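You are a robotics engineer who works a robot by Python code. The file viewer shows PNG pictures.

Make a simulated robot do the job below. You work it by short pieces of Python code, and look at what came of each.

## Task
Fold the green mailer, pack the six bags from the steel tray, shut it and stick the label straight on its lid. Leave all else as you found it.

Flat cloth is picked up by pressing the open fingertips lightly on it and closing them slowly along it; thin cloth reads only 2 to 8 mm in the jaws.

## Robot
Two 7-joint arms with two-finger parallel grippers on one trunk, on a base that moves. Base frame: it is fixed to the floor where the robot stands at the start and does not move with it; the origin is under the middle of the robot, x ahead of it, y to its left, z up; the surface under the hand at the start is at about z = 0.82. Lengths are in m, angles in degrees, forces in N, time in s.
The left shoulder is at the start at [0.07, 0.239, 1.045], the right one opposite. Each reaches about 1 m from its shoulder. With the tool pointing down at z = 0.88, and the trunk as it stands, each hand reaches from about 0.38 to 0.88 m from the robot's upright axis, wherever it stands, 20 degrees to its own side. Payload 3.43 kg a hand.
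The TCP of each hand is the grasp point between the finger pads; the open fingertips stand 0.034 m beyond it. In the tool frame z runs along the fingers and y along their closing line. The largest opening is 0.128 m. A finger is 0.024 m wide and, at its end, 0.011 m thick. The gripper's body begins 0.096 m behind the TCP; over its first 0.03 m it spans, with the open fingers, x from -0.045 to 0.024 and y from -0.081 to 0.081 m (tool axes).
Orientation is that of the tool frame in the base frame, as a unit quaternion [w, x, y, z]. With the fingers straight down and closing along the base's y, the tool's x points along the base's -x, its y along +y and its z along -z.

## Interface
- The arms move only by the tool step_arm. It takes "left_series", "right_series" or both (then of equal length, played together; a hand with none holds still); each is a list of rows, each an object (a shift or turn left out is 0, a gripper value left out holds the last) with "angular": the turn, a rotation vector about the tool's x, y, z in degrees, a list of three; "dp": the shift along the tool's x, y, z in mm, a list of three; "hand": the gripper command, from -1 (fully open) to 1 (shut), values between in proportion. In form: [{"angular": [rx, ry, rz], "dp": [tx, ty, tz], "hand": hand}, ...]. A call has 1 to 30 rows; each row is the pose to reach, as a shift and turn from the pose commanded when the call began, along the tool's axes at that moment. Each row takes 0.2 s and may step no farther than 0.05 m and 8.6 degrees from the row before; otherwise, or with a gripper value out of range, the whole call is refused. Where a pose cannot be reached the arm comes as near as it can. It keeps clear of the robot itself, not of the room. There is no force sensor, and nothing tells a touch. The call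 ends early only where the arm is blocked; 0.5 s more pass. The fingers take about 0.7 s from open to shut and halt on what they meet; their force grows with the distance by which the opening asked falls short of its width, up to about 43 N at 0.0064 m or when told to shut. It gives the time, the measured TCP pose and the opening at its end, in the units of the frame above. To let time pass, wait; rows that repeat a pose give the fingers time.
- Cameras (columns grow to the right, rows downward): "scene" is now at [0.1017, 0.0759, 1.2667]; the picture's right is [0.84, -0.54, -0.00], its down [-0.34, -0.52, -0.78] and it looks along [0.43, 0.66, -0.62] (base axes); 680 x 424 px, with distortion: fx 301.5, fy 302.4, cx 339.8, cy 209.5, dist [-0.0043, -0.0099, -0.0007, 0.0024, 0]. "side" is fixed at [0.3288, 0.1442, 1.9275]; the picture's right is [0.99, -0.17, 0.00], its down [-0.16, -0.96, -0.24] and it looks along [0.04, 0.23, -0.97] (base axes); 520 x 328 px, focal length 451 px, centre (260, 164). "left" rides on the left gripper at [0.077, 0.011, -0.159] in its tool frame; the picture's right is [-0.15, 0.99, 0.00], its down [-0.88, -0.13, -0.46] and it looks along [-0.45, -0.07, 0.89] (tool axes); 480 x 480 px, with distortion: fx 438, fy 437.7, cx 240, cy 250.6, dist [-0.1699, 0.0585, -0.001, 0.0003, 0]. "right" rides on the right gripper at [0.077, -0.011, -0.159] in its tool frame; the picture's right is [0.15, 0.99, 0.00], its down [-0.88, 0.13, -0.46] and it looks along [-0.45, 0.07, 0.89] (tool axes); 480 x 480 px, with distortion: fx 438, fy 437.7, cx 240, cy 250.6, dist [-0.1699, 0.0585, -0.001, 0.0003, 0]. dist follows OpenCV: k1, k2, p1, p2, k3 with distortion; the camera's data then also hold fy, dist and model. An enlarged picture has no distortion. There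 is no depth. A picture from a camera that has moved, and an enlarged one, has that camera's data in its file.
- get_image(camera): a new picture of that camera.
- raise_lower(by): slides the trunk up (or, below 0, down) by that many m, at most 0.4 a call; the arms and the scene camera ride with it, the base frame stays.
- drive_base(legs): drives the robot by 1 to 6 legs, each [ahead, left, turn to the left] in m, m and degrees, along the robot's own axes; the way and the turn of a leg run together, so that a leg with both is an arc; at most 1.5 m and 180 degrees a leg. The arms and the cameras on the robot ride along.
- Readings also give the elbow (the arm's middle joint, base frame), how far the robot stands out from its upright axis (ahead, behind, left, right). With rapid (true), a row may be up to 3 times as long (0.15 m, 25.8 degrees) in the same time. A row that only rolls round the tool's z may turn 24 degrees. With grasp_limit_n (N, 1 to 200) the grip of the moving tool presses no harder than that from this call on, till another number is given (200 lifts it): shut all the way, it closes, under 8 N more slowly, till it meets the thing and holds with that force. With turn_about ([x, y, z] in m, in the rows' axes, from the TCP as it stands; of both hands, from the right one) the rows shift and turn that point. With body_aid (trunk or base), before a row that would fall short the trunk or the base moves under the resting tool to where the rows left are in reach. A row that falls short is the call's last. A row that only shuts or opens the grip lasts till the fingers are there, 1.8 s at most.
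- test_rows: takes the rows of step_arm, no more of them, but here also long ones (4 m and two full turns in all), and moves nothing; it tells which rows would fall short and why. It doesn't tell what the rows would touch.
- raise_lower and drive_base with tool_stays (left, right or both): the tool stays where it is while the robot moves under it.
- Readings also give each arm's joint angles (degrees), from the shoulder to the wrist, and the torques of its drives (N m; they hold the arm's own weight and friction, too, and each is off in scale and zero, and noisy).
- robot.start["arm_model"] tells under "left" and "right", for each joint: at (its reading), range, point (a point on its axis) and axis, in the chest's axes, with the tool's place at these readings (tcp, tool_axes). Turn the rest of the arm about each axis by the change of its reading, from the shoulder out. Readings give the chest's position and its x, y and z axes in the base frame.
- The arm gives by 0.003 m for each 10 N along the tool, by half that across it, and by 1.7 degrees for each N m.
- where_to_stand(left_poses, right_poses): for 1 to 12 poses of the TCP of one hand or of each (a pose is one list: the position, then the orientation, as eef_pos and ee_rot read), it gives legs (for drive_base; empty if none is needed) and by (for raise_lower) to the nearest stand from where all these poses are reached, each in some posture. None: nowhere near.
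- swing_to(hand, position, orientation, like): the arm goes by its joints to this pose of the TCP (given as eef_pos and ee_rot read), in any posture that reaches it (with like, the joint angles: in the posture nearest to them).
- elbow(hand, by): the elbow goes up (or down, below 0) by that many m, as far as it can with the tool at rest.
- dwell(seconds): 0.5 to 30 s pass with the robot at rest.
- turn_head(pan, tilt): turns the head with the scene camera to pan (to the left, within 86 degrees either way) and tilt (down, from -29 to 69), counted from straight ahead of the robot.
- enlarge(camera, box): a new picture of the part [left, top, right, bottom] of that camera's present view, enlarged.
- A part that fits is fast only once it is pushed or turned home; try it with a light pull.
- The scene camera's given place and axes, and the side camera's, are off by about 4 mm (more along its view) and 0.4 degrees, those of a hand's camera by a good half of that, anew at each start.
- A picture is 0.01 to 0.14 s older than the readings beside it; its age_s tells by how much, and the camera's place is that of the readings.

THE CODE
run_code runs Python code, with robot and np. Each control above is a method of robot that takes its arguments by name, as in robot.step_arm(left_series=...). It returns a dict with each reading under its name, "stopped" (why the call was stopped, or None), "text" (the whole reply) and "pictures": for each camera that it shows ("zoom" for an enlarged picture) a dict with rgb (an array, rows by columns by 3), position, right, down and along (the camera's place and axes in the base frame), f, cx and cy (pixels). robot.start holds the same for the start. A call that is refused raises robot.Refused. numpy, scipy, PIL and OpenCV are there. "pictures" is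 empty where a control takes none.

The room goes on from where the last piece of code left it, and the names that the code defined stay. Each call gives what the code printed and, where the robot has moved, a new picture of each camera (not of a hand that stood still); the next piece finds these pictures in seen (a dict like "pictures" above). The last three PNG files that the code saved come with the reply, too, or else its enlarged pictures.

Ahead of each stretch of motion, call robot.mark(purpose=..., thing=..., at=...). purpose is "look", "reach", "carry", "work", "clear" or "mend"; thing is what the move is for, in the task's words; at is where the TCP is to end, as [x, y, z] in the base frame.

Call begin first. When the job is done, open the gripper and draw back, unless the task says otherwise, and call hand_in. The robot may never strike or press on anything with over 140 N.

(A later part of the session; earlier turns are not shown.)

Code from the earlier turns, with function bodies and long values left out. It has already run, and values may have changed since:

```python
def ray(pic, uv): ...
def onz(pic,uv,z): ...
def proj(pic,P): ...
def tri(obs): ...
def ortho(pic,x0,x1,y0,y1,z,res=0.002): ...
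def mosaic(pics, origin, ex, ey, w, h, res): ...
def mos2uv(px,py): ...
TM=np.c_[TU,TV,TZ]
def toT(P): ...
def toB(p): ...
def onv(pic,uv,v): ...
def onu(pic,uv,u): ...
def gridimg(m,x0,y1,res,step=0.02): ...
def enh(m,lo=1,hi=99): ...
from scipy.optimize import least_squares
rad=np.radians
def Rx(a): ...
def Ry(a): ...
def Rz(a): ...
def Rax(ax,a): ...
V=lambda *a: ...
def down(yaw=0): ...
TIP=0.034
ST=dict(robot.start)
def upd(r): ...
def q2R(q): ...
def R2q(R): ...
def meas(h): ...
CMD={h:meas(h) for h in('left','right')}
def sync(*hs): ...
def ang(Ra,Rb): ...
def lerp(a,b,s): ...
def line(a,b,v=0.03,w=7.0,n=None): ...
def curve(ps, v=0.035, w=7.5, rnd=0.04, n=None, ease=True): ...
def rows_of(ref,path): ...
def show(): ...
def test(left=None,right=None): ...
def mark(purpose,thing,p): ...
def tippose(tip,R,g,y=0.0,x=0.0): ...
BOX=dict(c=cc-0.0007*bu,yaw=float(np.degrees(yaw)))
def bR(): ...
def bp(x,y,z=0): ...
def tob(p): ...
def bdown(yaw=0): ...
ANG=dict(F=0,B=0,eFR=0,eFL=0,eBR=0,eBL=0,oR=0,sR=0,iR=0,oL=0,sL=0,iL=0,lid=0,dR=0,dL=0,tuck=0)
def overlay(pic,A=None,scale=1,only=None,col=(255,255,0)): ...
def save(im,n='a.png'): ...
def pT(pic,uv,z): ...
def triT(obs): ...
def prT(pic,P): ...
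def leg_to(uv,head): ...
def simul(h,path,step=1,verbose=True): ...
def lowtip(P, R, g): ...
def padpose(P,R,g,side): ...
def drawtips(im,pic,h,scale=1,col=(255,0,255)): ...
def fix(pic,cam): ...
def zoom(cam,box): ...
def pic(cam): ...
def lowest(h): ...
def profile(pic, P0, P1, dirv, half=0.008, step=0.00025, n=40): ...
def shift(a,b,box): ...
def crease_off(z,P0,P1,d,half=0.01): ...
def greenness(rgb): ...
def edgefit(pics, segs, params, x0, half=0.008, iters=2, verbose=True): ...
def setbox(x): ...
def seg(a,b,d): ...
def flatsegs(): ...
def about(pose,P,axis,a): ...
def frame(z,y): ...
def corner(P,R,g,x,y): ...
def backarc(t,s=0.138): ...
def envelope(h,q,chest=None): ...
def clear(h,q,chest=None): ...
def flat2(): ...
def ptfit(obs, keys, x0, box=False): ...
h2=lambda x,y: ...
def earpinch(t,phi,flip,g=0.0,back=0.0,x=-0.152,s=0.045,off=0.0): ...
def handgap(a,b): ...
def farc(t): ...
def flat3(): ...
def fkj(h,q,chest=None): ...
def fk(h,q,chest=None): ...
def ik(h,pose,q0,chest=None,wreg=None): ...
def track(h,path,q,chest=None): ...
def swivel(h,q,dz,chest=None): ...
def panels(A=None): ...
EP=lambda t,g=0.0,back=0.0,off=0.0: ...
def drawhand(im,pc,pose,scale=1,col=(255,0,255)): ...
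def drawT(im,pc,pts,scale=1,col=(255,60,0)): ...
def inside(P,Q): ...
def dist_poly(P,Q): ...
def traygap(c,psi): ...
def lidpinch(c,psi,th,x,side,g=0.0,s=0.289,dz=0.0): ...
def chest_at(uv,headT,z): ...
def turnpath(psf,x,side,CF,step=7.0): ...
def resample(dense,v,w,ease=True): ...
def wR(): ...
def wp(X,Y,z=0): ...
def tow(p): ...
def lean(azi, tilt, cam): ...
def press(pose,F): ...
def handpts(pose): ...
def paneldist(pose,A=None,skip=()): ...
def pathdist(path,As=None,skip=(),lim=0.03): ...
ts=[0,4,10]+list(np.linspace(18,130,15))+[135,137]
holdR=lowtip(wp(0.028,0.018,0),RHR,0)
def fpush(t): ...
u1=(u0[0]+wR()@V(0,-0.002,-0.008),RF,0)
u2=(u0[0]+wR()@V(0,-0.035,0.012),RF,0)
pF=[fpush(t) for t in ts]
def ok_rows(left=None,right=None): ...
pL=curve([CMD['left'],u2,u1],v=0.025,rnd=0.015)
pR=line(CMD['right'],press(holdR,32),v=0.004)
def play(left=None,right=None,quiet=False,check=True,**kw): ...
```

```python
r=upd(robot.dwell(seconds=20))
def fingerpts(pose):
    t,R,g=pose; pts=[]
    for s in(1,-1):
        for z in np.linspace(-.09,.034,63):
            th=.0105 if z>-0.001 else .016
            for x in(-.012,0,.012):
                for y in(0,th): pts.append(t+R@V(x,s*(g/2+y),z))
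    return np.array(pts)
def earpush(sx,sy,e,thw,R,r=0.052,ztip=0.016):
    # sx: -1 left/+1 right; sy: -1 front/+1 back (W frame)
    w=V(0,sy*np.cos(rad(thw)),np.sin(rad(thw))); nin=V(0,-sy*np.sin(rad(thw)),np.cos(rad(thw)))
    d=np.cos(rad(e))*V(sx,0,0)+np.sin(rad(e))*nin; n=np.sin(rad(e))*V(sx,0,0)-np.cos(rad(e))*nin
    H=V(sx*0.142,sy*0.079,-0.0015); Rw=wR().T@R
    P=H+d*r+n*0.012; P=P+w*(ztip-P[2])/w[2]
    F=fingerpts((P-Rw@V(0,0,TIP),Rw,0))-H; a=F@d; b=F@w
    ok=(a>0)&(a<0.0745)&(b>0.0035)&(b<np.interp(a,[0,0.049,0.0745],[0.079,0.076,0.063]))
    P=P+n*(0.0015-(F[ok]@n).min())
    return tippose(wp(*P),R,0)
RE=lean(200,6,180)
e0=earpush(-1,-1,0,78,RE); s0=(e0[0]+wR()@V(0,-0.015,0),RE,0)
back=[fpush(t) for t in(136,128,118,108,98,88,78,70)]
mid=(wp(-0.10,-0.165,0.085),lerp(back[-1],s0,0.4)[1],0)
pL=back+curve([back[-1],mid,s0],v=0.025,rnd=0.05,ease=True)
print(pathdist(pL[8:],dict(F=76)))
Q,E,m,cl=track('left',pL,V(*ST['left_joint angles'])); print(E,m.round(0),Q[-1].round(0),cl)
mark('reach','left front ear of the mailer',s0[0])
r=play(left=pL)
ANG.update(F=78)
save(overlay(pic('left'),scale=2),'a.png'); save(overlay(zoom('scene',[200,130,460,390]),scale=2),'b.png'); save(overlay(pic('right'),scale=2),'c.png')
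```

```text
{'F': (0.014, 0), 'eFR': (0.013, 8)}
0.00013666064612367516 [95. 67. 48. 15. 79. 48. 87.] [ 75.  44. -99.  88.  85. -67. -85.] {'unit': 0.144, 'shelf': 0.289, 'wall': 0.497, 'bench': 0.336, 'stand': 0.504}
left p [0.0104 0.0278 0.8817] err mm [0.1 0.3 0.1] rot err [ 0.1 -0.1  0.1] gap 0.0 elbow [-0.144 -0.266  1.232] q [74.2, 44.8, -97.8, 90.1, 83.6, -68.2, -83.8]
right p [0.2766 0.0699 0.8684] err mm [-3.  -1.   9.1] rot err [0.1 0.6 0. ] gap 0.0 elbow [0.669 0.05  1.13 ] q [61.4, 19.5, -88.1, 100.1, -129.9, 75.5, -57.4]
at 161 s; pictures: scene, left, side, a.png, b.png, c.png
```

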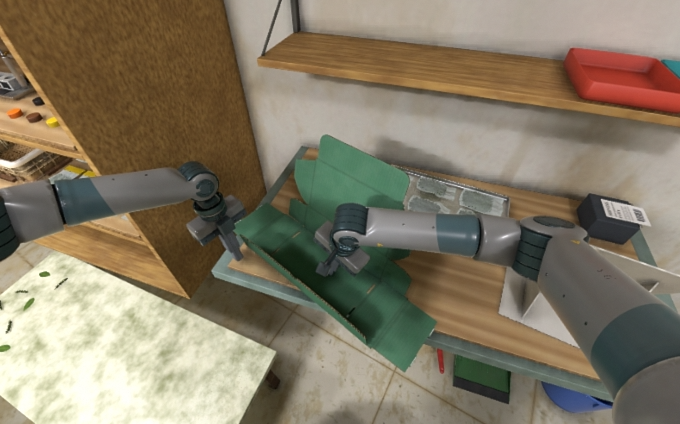

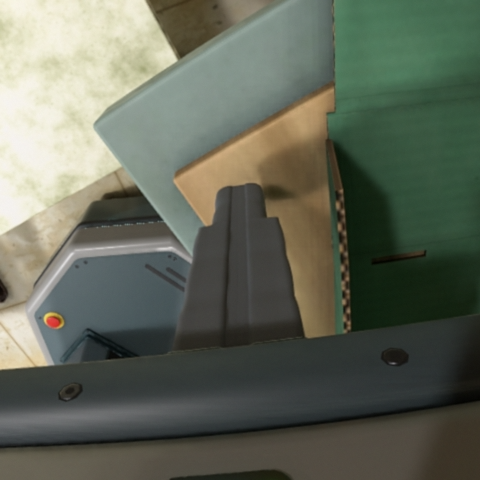

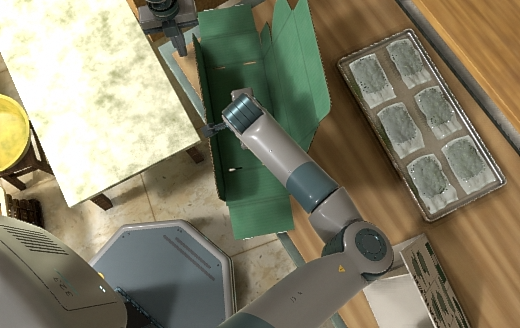

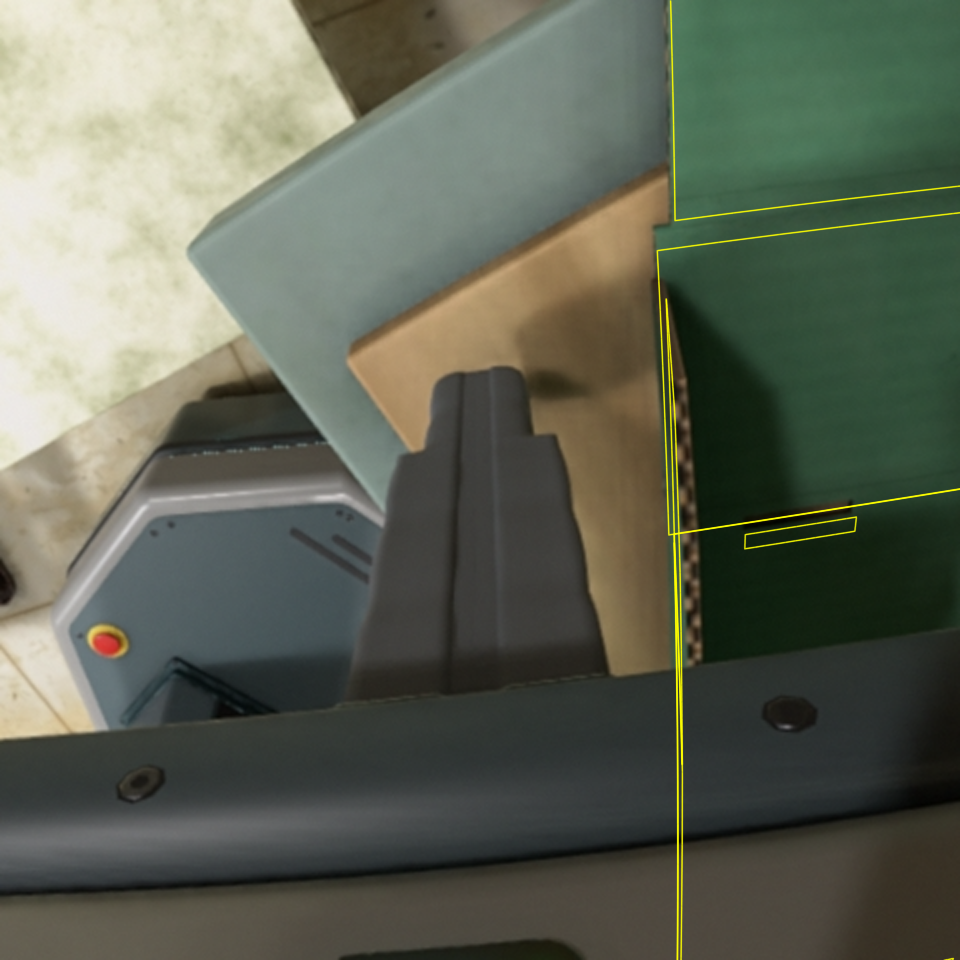

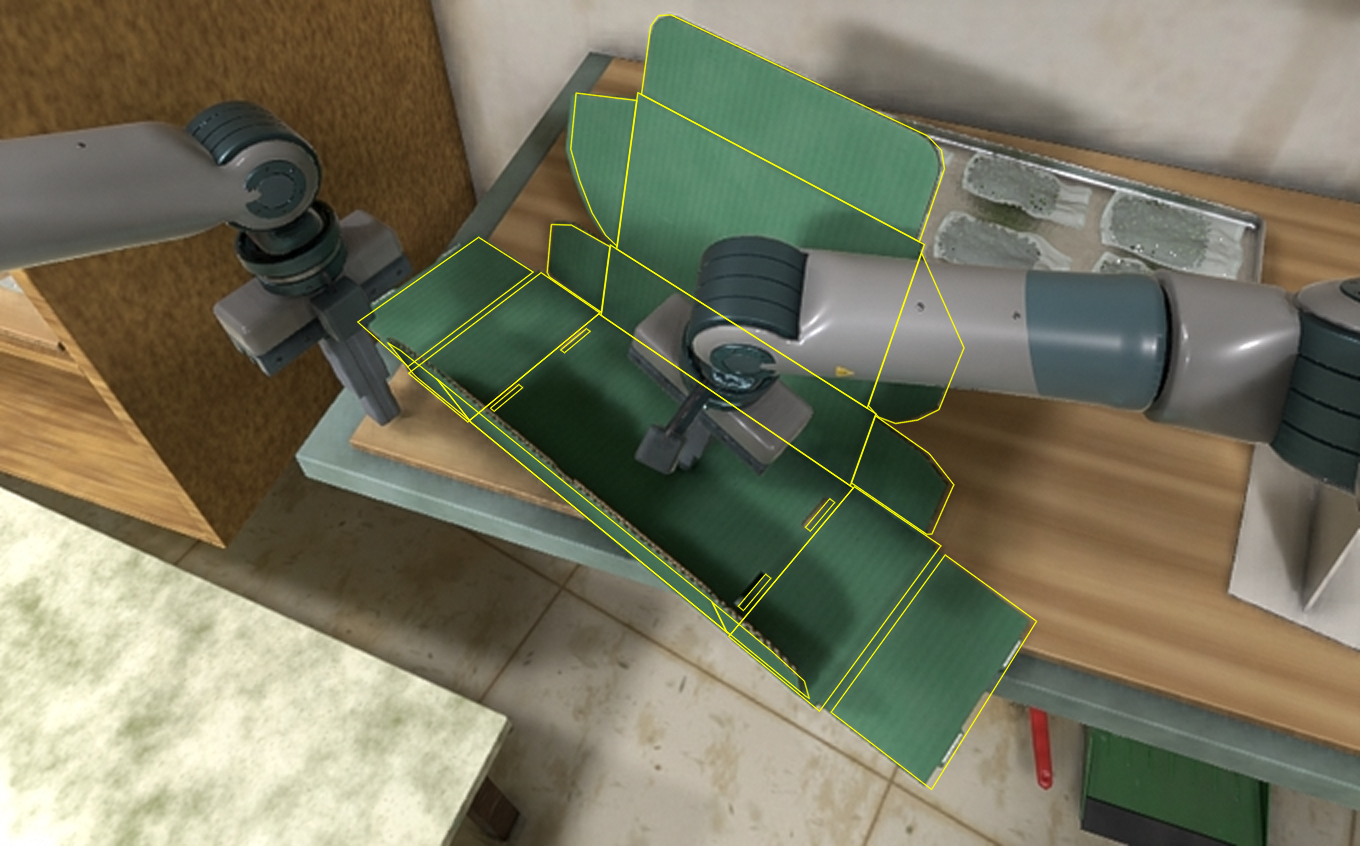

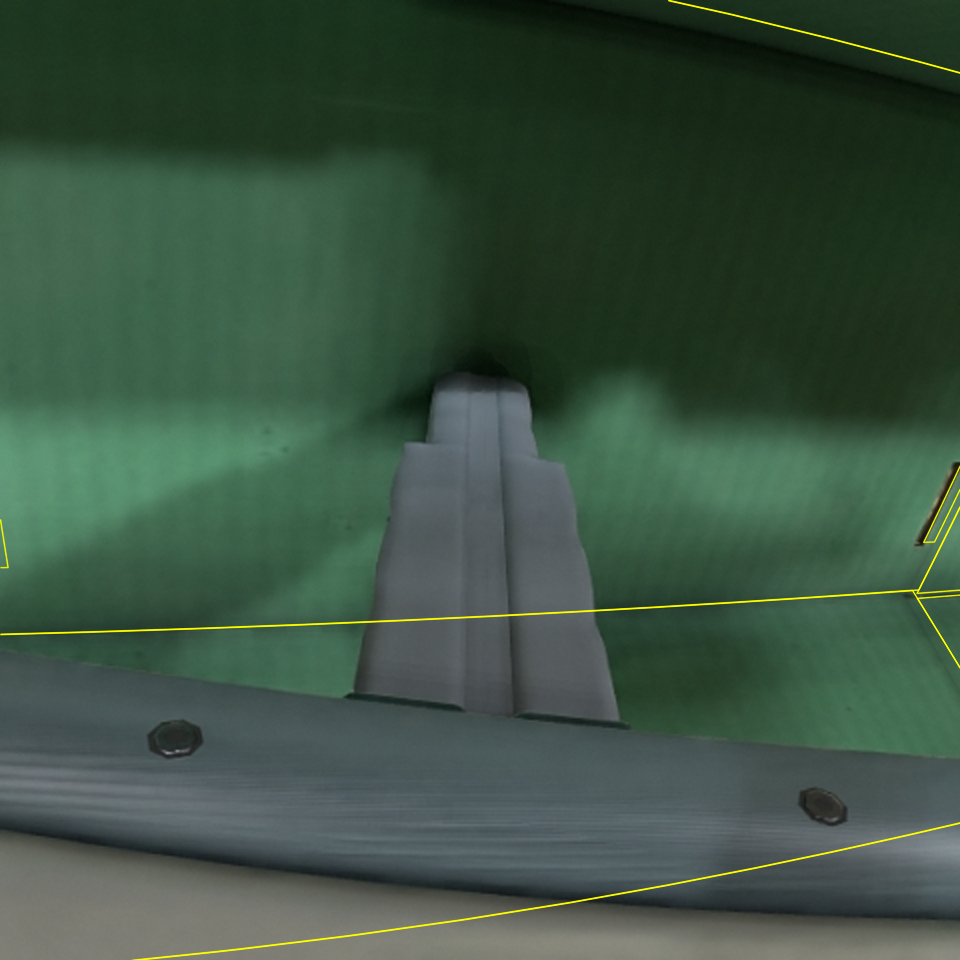

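```python
import inspect
ps={c:pic(c) for c in ['scene','side','left','right']}
save(overlay(ps['scene'],scale=2),'a.png')
save(np.hstack([overlay(ps['left'],scale=2),overlay(ps['right'],scale=2)]),'b.png')
save(overlay(ps['side'],scale=3),'c.png')
```

```text
at 161 s; pictures: a.png, b.png, c.png
```

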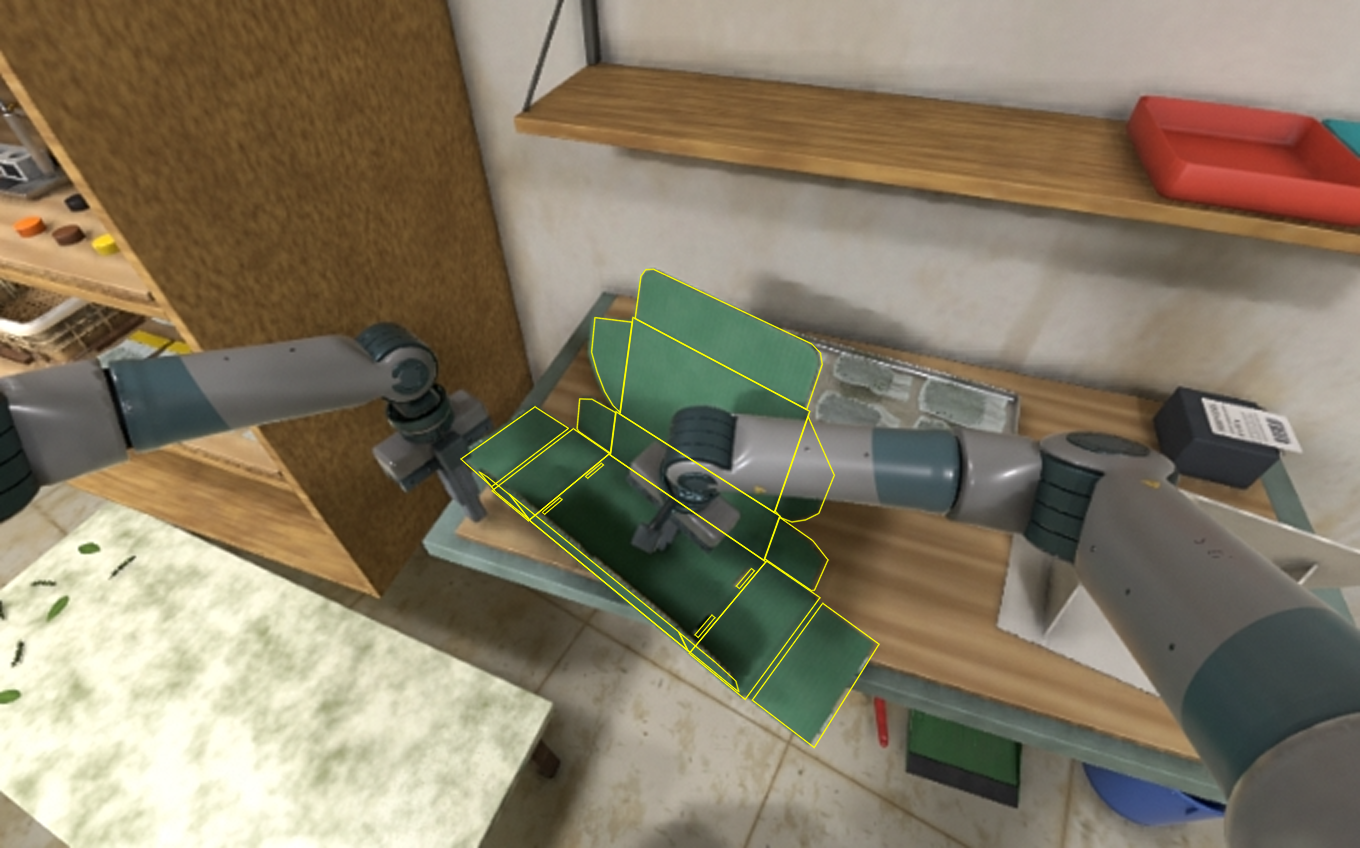

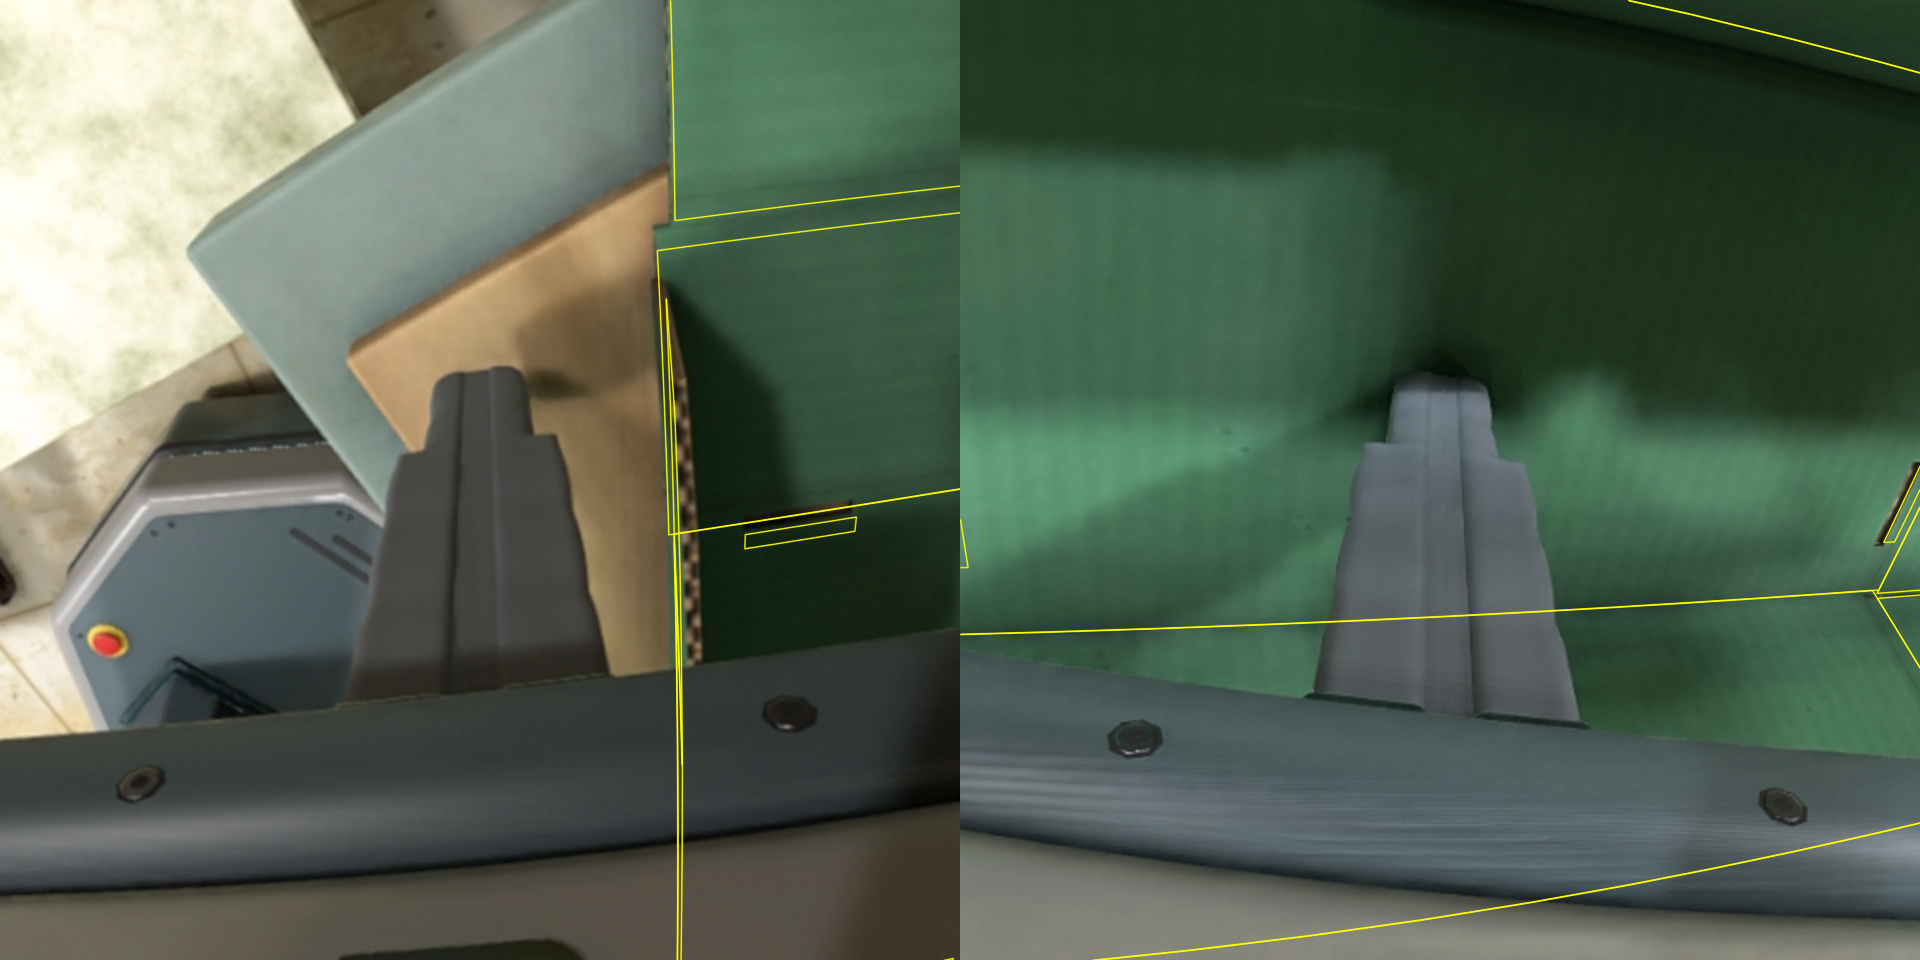

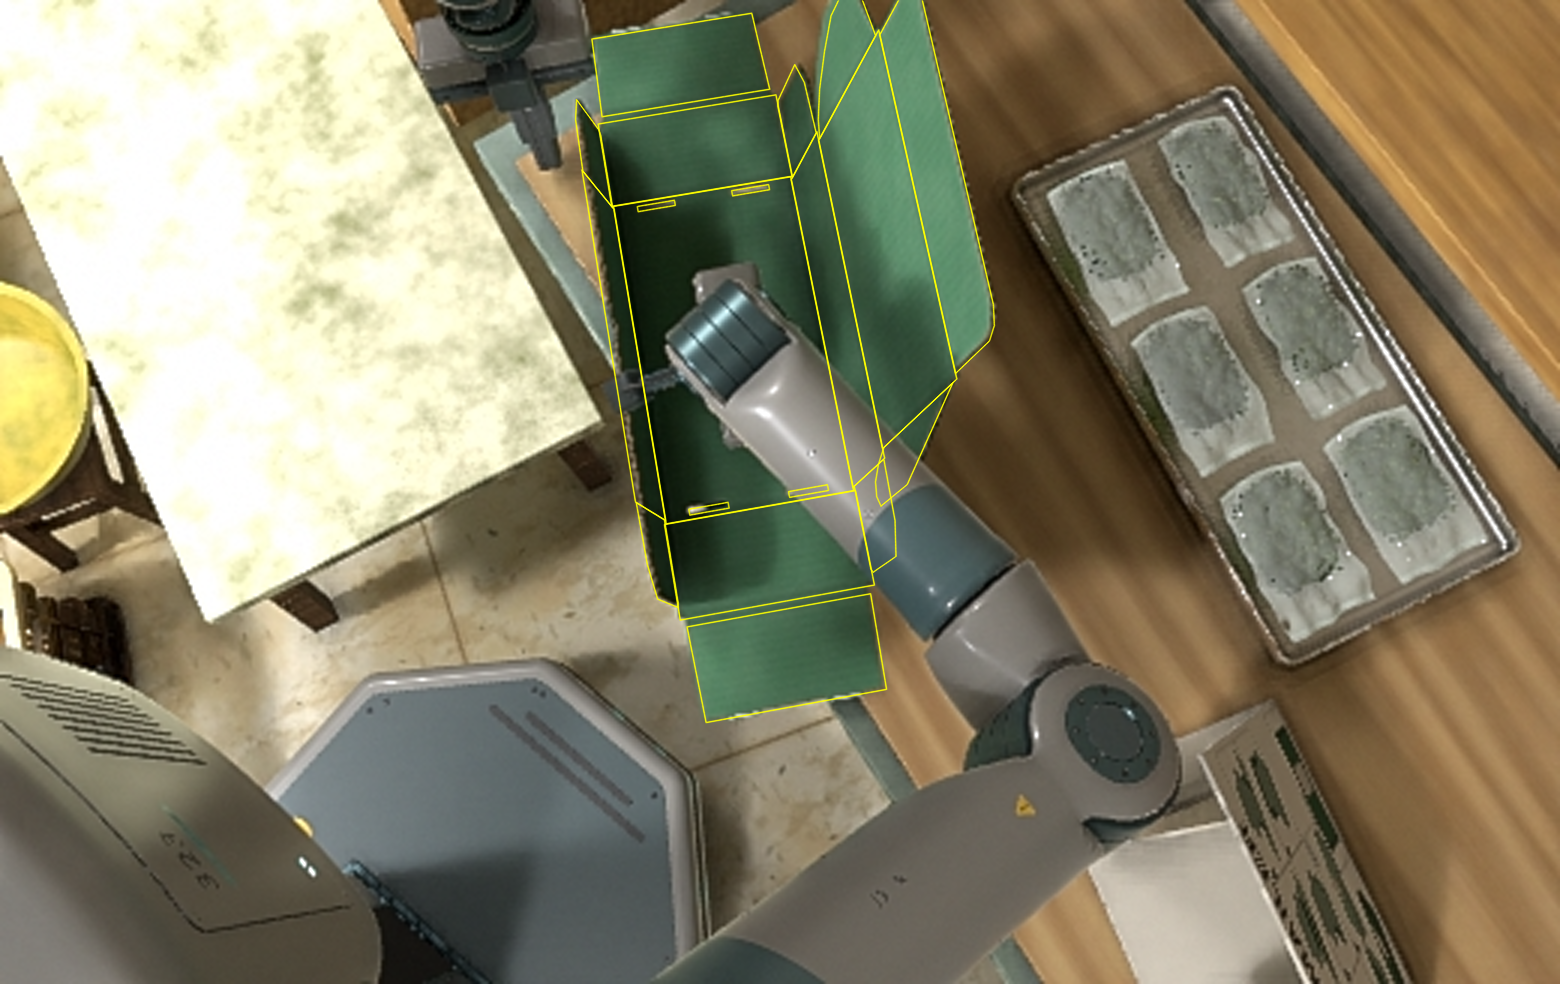

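```python
es=list(np.arange(0,161,2.5))
dense=[earpush(-1,-1,e,88,RE) for e in es]
print('s0',tow(s0[0]+s0[1]@V(0,0,TIP)), 'CMD',tow(CMD['left'][0]+CMD['left'][1]@V(0,0,TIP)))
for e,p in list(zip(es,dense))[::8]: print(e,tow(p[0]+p[1]@V(0,0,TIP)).round(4),round(handgap(p,CMD['right']),3))
q0=np.array(ST['left_joint angles'],float)
Q,err,mar,cl=track('left',dense[::4],q0); print(err,mar.round(),cl,Q[-1].round())
print(pathdist(dense[::4],skip=('eFR',)))
z=zoom('left',[300,200,480,380]); z2=zoom('right',[380,200,480,320])
save(overlay(z),'a.png'); save(overlay(z2),'b.png')
```

```text
s0 [-0.194  -0.1251  0.0128] CMD [-0.194  -0.1251  0.0128]
0.0 [-0.194  -0.0971  0.0158] 0.16
20.0 [-0.1975 -0.08    0.0158] 0.157
40.0 [-0.1941 -0.0608  0.0158] 0.149
60.0 [-0.1828 -0.0431  0.0159] 0.134
80.0 [-0.1659 -0.031   0.016 ] 0.117
100.0 [-0.1478 -0.0257  0.016 ] 0.099
120.0 [-0.1308 -0.026   0.0161] 0.082
140.0 [-0.1145 -0.0315  0.0162] 0.066
160.0 [-0.0998 -0.0435  0.0162] 0.054
4.0350824850666616e-05 [95. 54. 49. 55. 77. 45. 84.] {'unit': 0.154, 'shelf': 0.216, 'wall': 0.42, 'bench': 0.357, 'stand': 0.519} [ 75.  32. -98.  89.  82. -70. -72.]
{'base': (0.015, 16), 'F': (0.027, 16), 'oR': (0.014, 3), 'iR': (0.027, 2)}
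at 161 s; pictures: a.png, b.png
```

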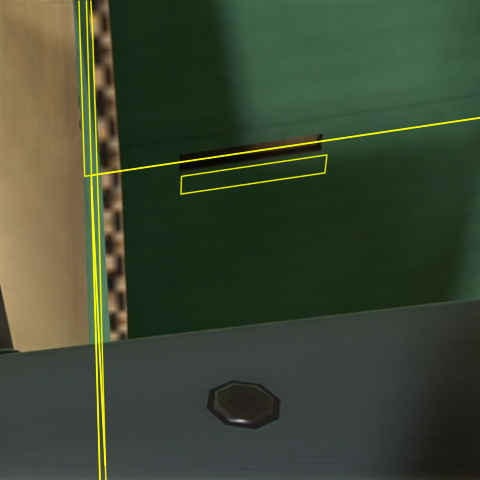

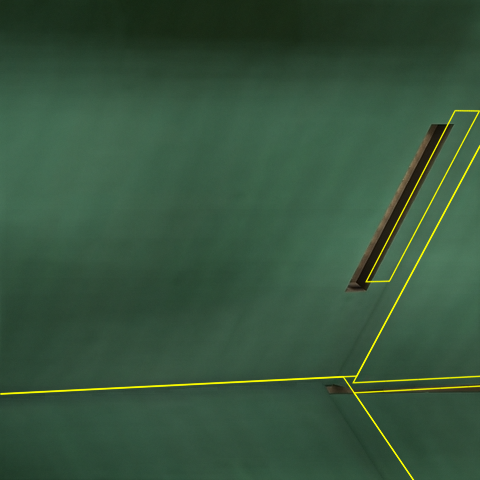

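```python
i135=es.index(135)
path=resample(line(CMD['left'],dense[0],n=10)+dense[1:i135+1],0.014,7)
path=[path[0]]+path[1:]
print(len(path))
mark('work','left front ear of the mailer',dense[-1][0])
play(left=path)
ANG['eFR']=135; ANG['F']=88
save(overlay(pic('scene'),scale=2)[250:700,300:900],'a.png')
save(overlay(pic('left'),scale=2),'b.png')
save(overlay(pic('right'),scale=2),'c.png')
```

```text
12
left p [0.1166 0.0883 0.8845] err mm [ 0.2  1.  -0.5] rot err [ 0.1 -0.   0.1] gap 0.0 elbow [-0.083 -0.181  1.224] q [75.5, 31.1, -98.6, 84.6, 83.6, -69.4, -75.5]
right p [0.2776 0.07   0.8686] err mm [-2.  -0.9  9.3] rot err [0.2 0.7 0.1] gap 0.0 elbow [0.667 0.05  1.128] q [61.4, 19.5, -88.1, 100.1, -130.1, 75.5, -57.3]
at 164 s; pictures: scene, left, side, a.png, b.png, c.png
```

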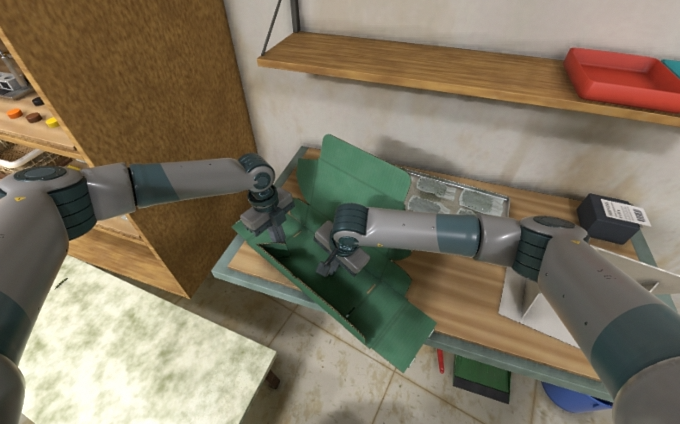

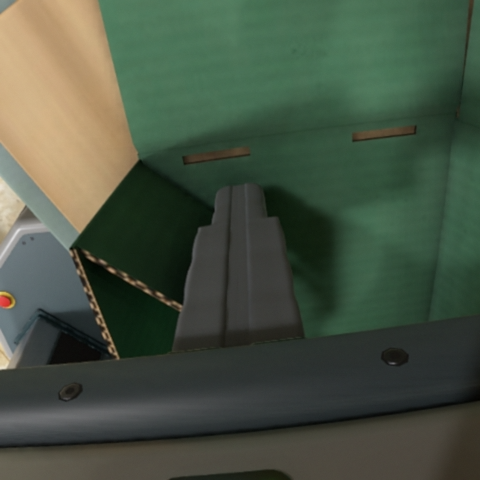

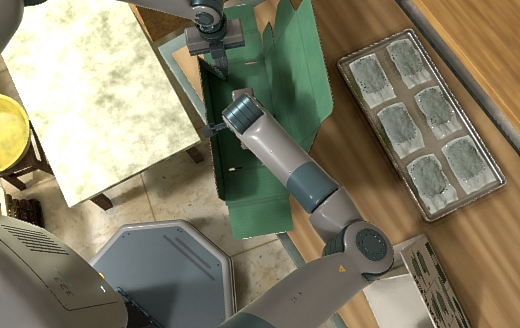

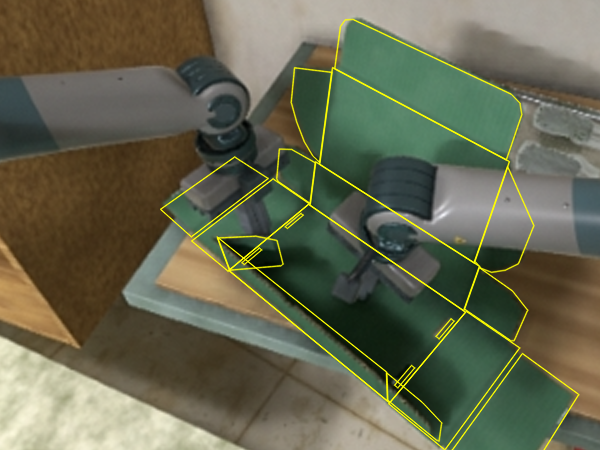

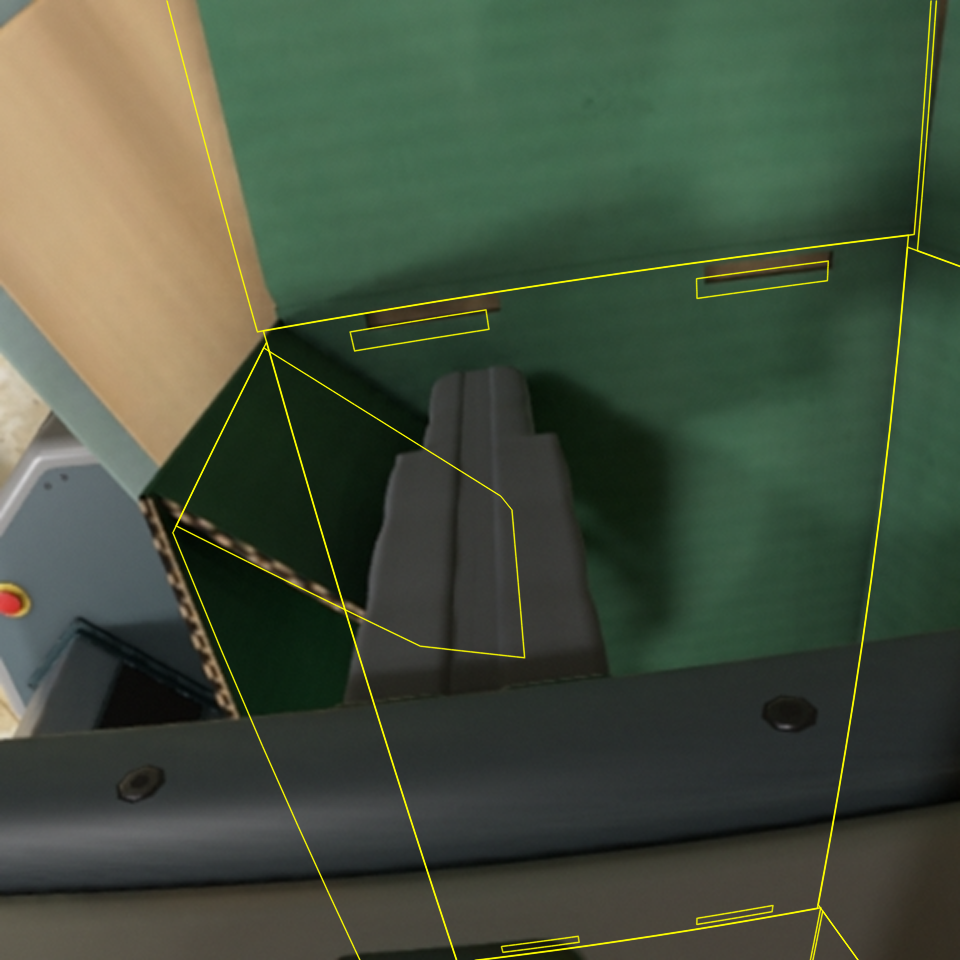

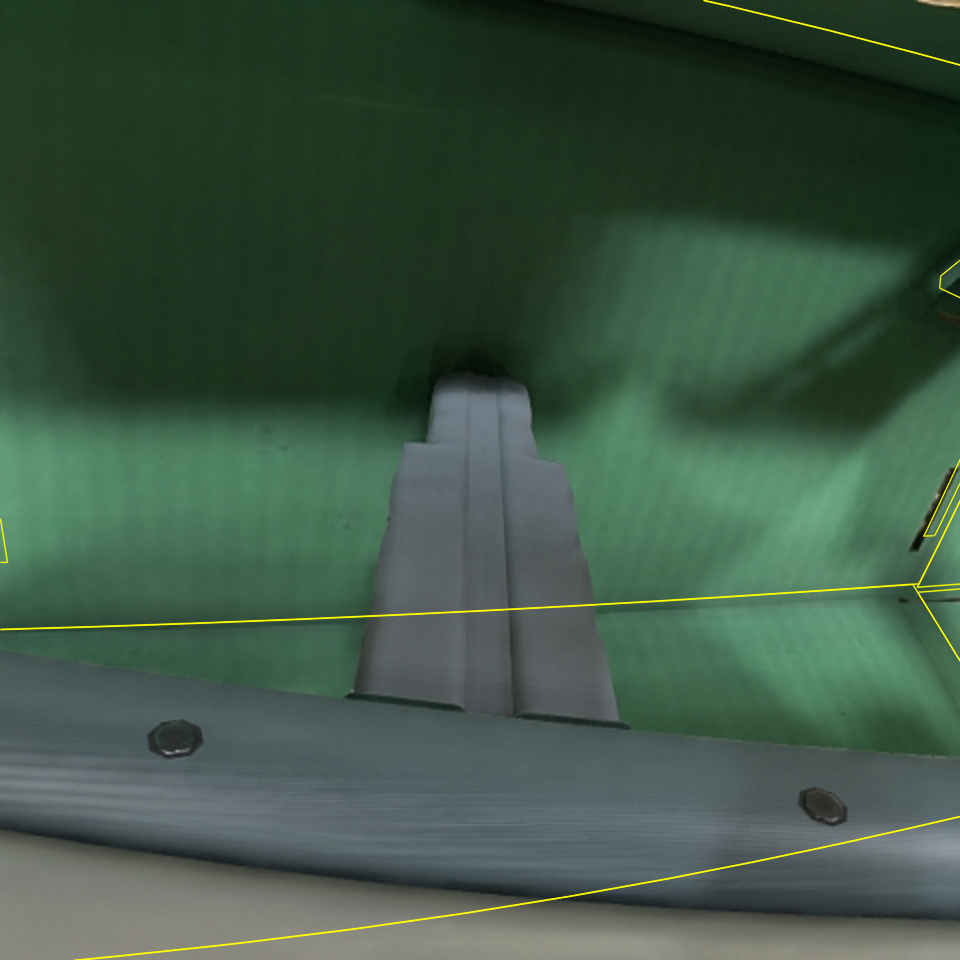

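```python
pl=pic('left')
P=panels()
for n in ['slotR1','slotR-1','F','eFR','oR']: print(n,[tow(p).round(4) for p in P[n]])
h=lambda x,y:((x+0.5)/2-0.5,(y+0.5)/2-0.5)
# fit box pose from slots' corners and the side wall's near edge
for uv in [(367,312),(498,295),(368,328),(501,310),(705,263),(829,252),(706,281),(830,268),(277,305),(195,0),(912,235)]:
    print(uv,tow(pT(pl,h(*uv),0.835)).round(4),tow(pT(pl,h(*uv),0.832)).round(4))
```

```text
slotR1 [array([-0.136 , -0.0255,  0.    ]), array([-0.141 , -0.0255,  0.    ]), array([-0.141 , -0.0585,  0.    ]), array([-0.136 , -0.0585,  0.    ])]
slotR-1 [array([-0.136 ,  0.0255,  0.    ]), array([-0.141 ,  0.0255,  0.    ]), array([-0.141 ,  0.0585,  0.    ]), array([-0.136 ,  0.0585,  0.    ])]
F [array([ 0.142, -0.079,  0.   ]), array([-0.142, -0.079,  0.   ]), array([-0.142 , -0.0818,  0.081 ]), array([ 0.142 , -0.0818,  0.081 ])]
eFR [array([-0.142 , -0.0791,  0.0035]), array([-0.0918, -0.0289,  0.0052]), array([-0.0893, -0.0266,  0.0088]), array([-0.0893, -0.0286,  0.0648]), array([-0.1074, -0.047 ,  0.0772]), array([-0.142 , -0.0818,  0.079 ])]
oR [array([-0.145 ,  0.0805,  0.    ]), array([-0.226 ,  0.0805,  0.    ]), array([-0.226 , -0.0805,  0.    ]), array([-0.145 , -0.0805,  0.    ])]
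(367, 312) [[-0.1451 -0.0534  0.    ]] [[-0.1441 -0.0538 -0.003 ]]
(498, 295) [[-0.1441 -0.0221  0.    ]] [[-0.143 -0.022 -0.003]]
(368, 328) [[-0.1411 -0.054   0.    ]] [[-0.14   -0.0544 -0.003 ]]
(501, 310) [[-0.1403 -0.0218  0.    ]] [[-0.1391 -0.0218 -0.003 ]]
(705, 263) [[-0.1445  0.0278  0.    ]] [[-0.1434  0.0286 -0.003 ]]
(829, 252) [[-0.1431  0.0587  0.    ]] [[-0.1421  0.06   -0.003 ]]
(706, 281) [[-0.14    0.0279  0.    ]] [[-0.1389  0.0288 -0.003 ]]
(830, 268) [[-0.139   0.0592  0.    ]] [[-0.1379  0.0605 -0.003 ]]
(277, 305) [[-0.1506 -0.074   0.    ]] [[-0.1496 -0.0747 -0.003 ]]
(195, 0) [[-0.2185 -0.0747  0.    ]] [[-0.2186 -0.0754 -0.003 ]]
(912, 235) [[-0.1448  0.0801  0.    ]] [[-0.1438  0.0817 -0.003 ]]
at 164 s; pictures: none, as the robot has not moved
```

```python
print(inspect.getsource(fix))
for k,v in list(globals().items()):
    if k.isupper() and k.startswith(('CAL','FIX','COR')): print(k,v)
m=meas('right'); print('right lowest',fingerpts(m)[:,2].min(), 'holdR',fingerpts(holdR)[:,2].min())
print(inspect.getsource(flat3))
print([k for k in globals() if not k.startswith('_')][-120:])
```

```text
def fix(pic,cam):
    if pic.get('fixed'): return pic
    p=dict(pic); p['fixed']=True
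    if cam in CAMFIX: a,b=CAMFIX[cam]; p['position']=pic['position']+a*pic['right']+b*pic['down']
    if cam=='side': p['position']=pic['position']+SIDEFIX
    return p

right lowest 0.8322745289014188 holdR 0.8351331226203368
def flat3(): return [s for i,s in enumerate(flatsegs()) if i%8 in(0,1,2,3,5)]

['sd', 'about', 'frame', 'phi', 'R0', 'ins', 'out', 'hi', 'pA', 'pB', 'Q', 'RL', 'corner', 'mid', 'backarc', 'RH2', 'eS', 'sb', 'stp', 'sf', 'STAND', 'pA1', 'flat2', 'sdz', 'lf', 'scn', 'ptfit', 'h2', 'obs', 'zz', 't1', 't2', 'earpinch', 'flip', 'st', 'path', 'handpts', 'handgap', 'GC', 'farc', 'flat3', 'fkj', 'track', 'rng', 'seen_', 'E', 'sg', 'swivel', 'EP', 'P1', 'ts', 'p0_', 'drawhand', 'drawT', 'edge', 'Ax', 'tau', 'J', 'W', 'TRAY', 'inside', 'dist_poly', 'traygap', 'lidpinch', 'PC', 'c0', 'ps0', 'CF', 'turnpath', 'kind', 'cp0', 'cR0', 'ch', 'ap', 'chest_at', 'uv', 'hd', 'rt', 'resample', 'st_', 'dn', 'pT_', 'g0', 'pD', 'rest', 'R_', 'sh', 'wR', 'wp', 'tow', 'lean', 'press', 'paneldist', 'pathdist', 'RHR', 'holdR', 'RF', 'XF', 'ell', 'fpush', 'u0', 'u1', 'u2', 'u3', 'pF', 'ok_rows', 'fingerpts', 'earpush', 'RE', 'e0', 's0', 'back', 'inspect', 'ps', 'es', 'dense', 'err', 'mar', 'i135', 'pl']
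at 164 s; pictures: none, as the robot has not moved
```

```python
obs=[(pl,h(367,312),'slotR1',2),(pl,h(498,295),'slotR1',1),(pl,h(368,328),'slotR1',3),(pl,h(501,310),'slotR1',0),
     (pl,h(705,263),'slotR-1',1),(pl,h(829,252),'slotR-1',2),(pl,h(706,281),'slotR-1',0),(pl,h(830,268),'slotR-1',3)]
def fitcam(pc,obs,x0,keys=(),k0=()):
    # box pose and the camera's error along its view
    def f(x):
        setbox(x[:3]); P=panels(dict(zip(keys,x[4:]))); out=[]
        for pc_,uv,n,i in obs:
            d=ray(pc_,uv)[0]@TM; o=toT(pc_['position']-x[3]*pc_['along'])
            if isinstance(i,tuple):
                a,b=P[n][i[0]],P[n][i[1]]; m=np.cross(b-a,d); out.append((a-o)@m/np.linalg.norm(m))
            else:
                r=P[n][i]-o; out+=list(r-d*(r@d))
        return np.array(out)*1000
    s=least_squares(f,list(x0)+[0]+list(k0),x_scale=[.002,.002,1,.002]+[1]*len(keys)); f(s.x); print(s.x.round(4),s.fun.round(1)); return s.x
old=[BOX['c'][0],BOX['c'][1],BOX['yaw']]
obs+=[(pl,h(195,0),'oR',(2,3)),(pl,h(270,285),'oR',(2,3)),(pl,h(935,30),'oR',(0,1))]
x=fitcam(pl,obs,old); print(old)
obs2=obs+[(pl,h(152,500),'F',2),(pl,h(225,700),'F',(2,3)),(pl,h(355,607),'eFR',(4,5))]
x=fitcam(pl,obs2,old,('F','eFR'),(80,130))
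setbox(old)
```

```text
[  0.2365   0.0736 156.9187   0.0078] [-0.4 -0.3 -0.  -0.6  0.5 -0.3  0.6 -0.   0.2  0.2 -0.1  0.1  0.2 -0.4  0.  -0.3  1.   0.1  0.4 -0.7  0.1  0.1  0.2  0.1  0.6 -0.5  0.5]
[np.float64(0.24076106965587332), np.float64(0.06949783780176338), np.float64(157.70895603863443)]
[  0.2365   0.0735 156.8801   0.0077  81.4108 133.7624] [-0.4 -0.3 -0.  -0.6  0.5 -0.3  0.6 -0.1  0.2  0.2 -0.1  0.1  0.2 -0.4  0.  -0.3  1.   0.1  0.4 -0.7  0.1  0.2  0.2  0.2  0.6 -0.5  0.4 -0.4 -0.5  0.2  0.7
 -0. ]
at 164 s; pictures: none, as the robot has not moved
```

```python
setbox([0.2388,0.0725,156.9]); ANG['F']=81; ANG['eFR']=134
def tipof(p): return tow(p[0]+p[1]@V(0,0,TIP))
def leanxy(lx,ly,cam): return lean(np.degrees(np.arctan2(ly,lx)),np.hypot(lx,ly),cam)
fin=[earpush(-1,-1,e,81,RE) for e in(140,146,152,157)]
print([tipof(p).round(4) for p in [CMD['left']]+fin])
# clearances for the back ear at several leans
for e,Bs in[(0,(75,92)),(20,(75,92)),(40,(75,90)),(60,(75,88)),(80,(72,85)),(100,(70,82)),(120,(68,80)),(140,(66,78)),(157,(66,78))]:
    best=[]
    for lx in(-40,-30,-20,-10,0):
        for ly in(-30,-20,-10,0,10,20):
            R=leanxy(lx,ly,180); c=9
            for B in Bs:
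                p=earpush(-1,1,e,B,R)
                d=paneldist(p,dict(B=B,eBR=e,eFR=85,F=80),skip=('eBR','base','oR','iR'))
                c=min(c,min(d.values()))
            c=min(c,handgap(p,CMD['right']))
            best.append((round(c,3),lx,ly))
    print(e,[b for b in sorted(best,reverse=True)[:12]])
```

```text
[array([-0.1151, -0.0332,  0.0162]), array([-0.1131, -0.0348,  0.0166]), array([-0.1082, -0.0385,  0.0166]), array([-0.1036, -0.0428,  0.0166]), array([-0.1002, -0.0468,  0.0165])]
0 [(0.04, -40, 10), (0.04, -40, -10), (0.04, -40, -30), (0.039, -40, 20), (0.039, -40, -20), (0.038, -40, 0), (0.019, -30, 10), (0.017, -30, -10), (0.016, -30, 20), (0.016, -30, -30), (0.015, -30, 0), (0.015, -30, -20)]
20 [(0.047, -40, -20), (0.047, -40, -30), (0.045, -30, -30), (0.042, -40, 20), (0.042, -40, 0), (0.042, -40, -10), (0.039, -40, 10), (0.031, -30, -20), (0.024, -20, -30), (0.021, -30, 0), (0.02, -30, 20), (0.02, -30, -10)]
40 [(0.045, -30, -30), (0.045, -40, -30), (0.044, -40, -20), (0.043, -40, -10), (0.038, -30, -20), (0.037, -40, 10), (0.037, -40, 0), (0.033, -30, -10), (0.033, -40, 20), (0.025, -20, -30), (0.018, -30, 10), (0.017, -20, -20)]
60 [(0.044, -40, -30), (0.043, -30, -30), (0.043, -40, -20), (0.041, -40, -10), (0.039, -20, -30), (0.038, -10, -30), (0.038, -40, 0), (0.032, -30, -20), (0.026, 0, -30), (0.026, -40, 20), (0.025, -30, -10), (0.025, -40, 10)]
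80 [(0.028, -40, 0), (0.028, -40, -10), (0.027, -30, -20), (0.027, -40, -20), (0.026, -40, -30), (0.024, -40, 10), (0.023, -20, -20), (0.022, -30, -30), (0.018, -10, -20), (0.018, -20, -30), (0.014, -10, -30), (0.012, 0, -20)]
100 [(0.019, -40, -10), (0.017, 0, -10), (0.017, -30, -10), (0.016, -10, -10), (0.016, -20, -10), (0.013, -40, -20), (0.012, 0, -20), (0.012, -40, 0), (0.011, 0, -30), (0.011, -40, 10), (0.01, -30, -20), (0.008, -20, -20)]
120 [(0.018, 0, -10), (0.018, -20, -10), (0.018, -30, -10), (0.018, -40, -10), (0.017, -10, -10), (0.01, -20, -20), (0.009, -40, -20), (0.008, 0, -20), (0.007, -10, -20), (0.007, -30, -20), (0.006, 0, -30), (0.005, -20, -30)]
140 [(0.027, 0, -20), (0.019, 0, -10), (0.019, -10, -10), (0.018, -10, -20), (0.017, -20, -10), (0.016, -30, -20), (0.014, -30, -10), (0.013, -20, -20), (0.013, -40, -10), (0.013, -40, -20), (0.01, 0, -30), (0.008, -10, -30)]
157 [(0.024, 0, -20), (0.022, -10, -20), (0.019, -20, -20), (0.016, -30, -20), (0.015, -40, -20), (0.011, 0, -30), (0.008, 0, -10), (0.007, -20, -30), (0.006, -10, -10), (0.005, -10, -30), (0.004, -20, -10), (0.004, -30, -30)]
at 164 s; pictures: none, as the robot has not moved
```

```python
play(left=fin[1:])
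pl=pic('left'); ANG['eFR']=157; ANG['F']=80
save(overlay(pl,scale=2),'b.png')
```

```text
left p [0.1252 0.0708 0.8839] err mm [ 0.5  1.9 -1.4] rot err [0.2 0.  0.1] gap 0.0 elbow [-0.087 -0.194  1.226] q [75.2, 32.4, -98.9, 88.9, 82.1, -69.3, -72.2]
right p [0.2776 0.0699 0.8686] err mm [-2.  -1.   9.3] rot err [0.2 0.7 0.1] gap 0.0 elbow [0.667 0.05  1.128] q [61.4, 19.5, -88.1, 100.1, -130.1, 75.5, -57.3]
at 165 s; pictures: scene, left, side, b.png
```

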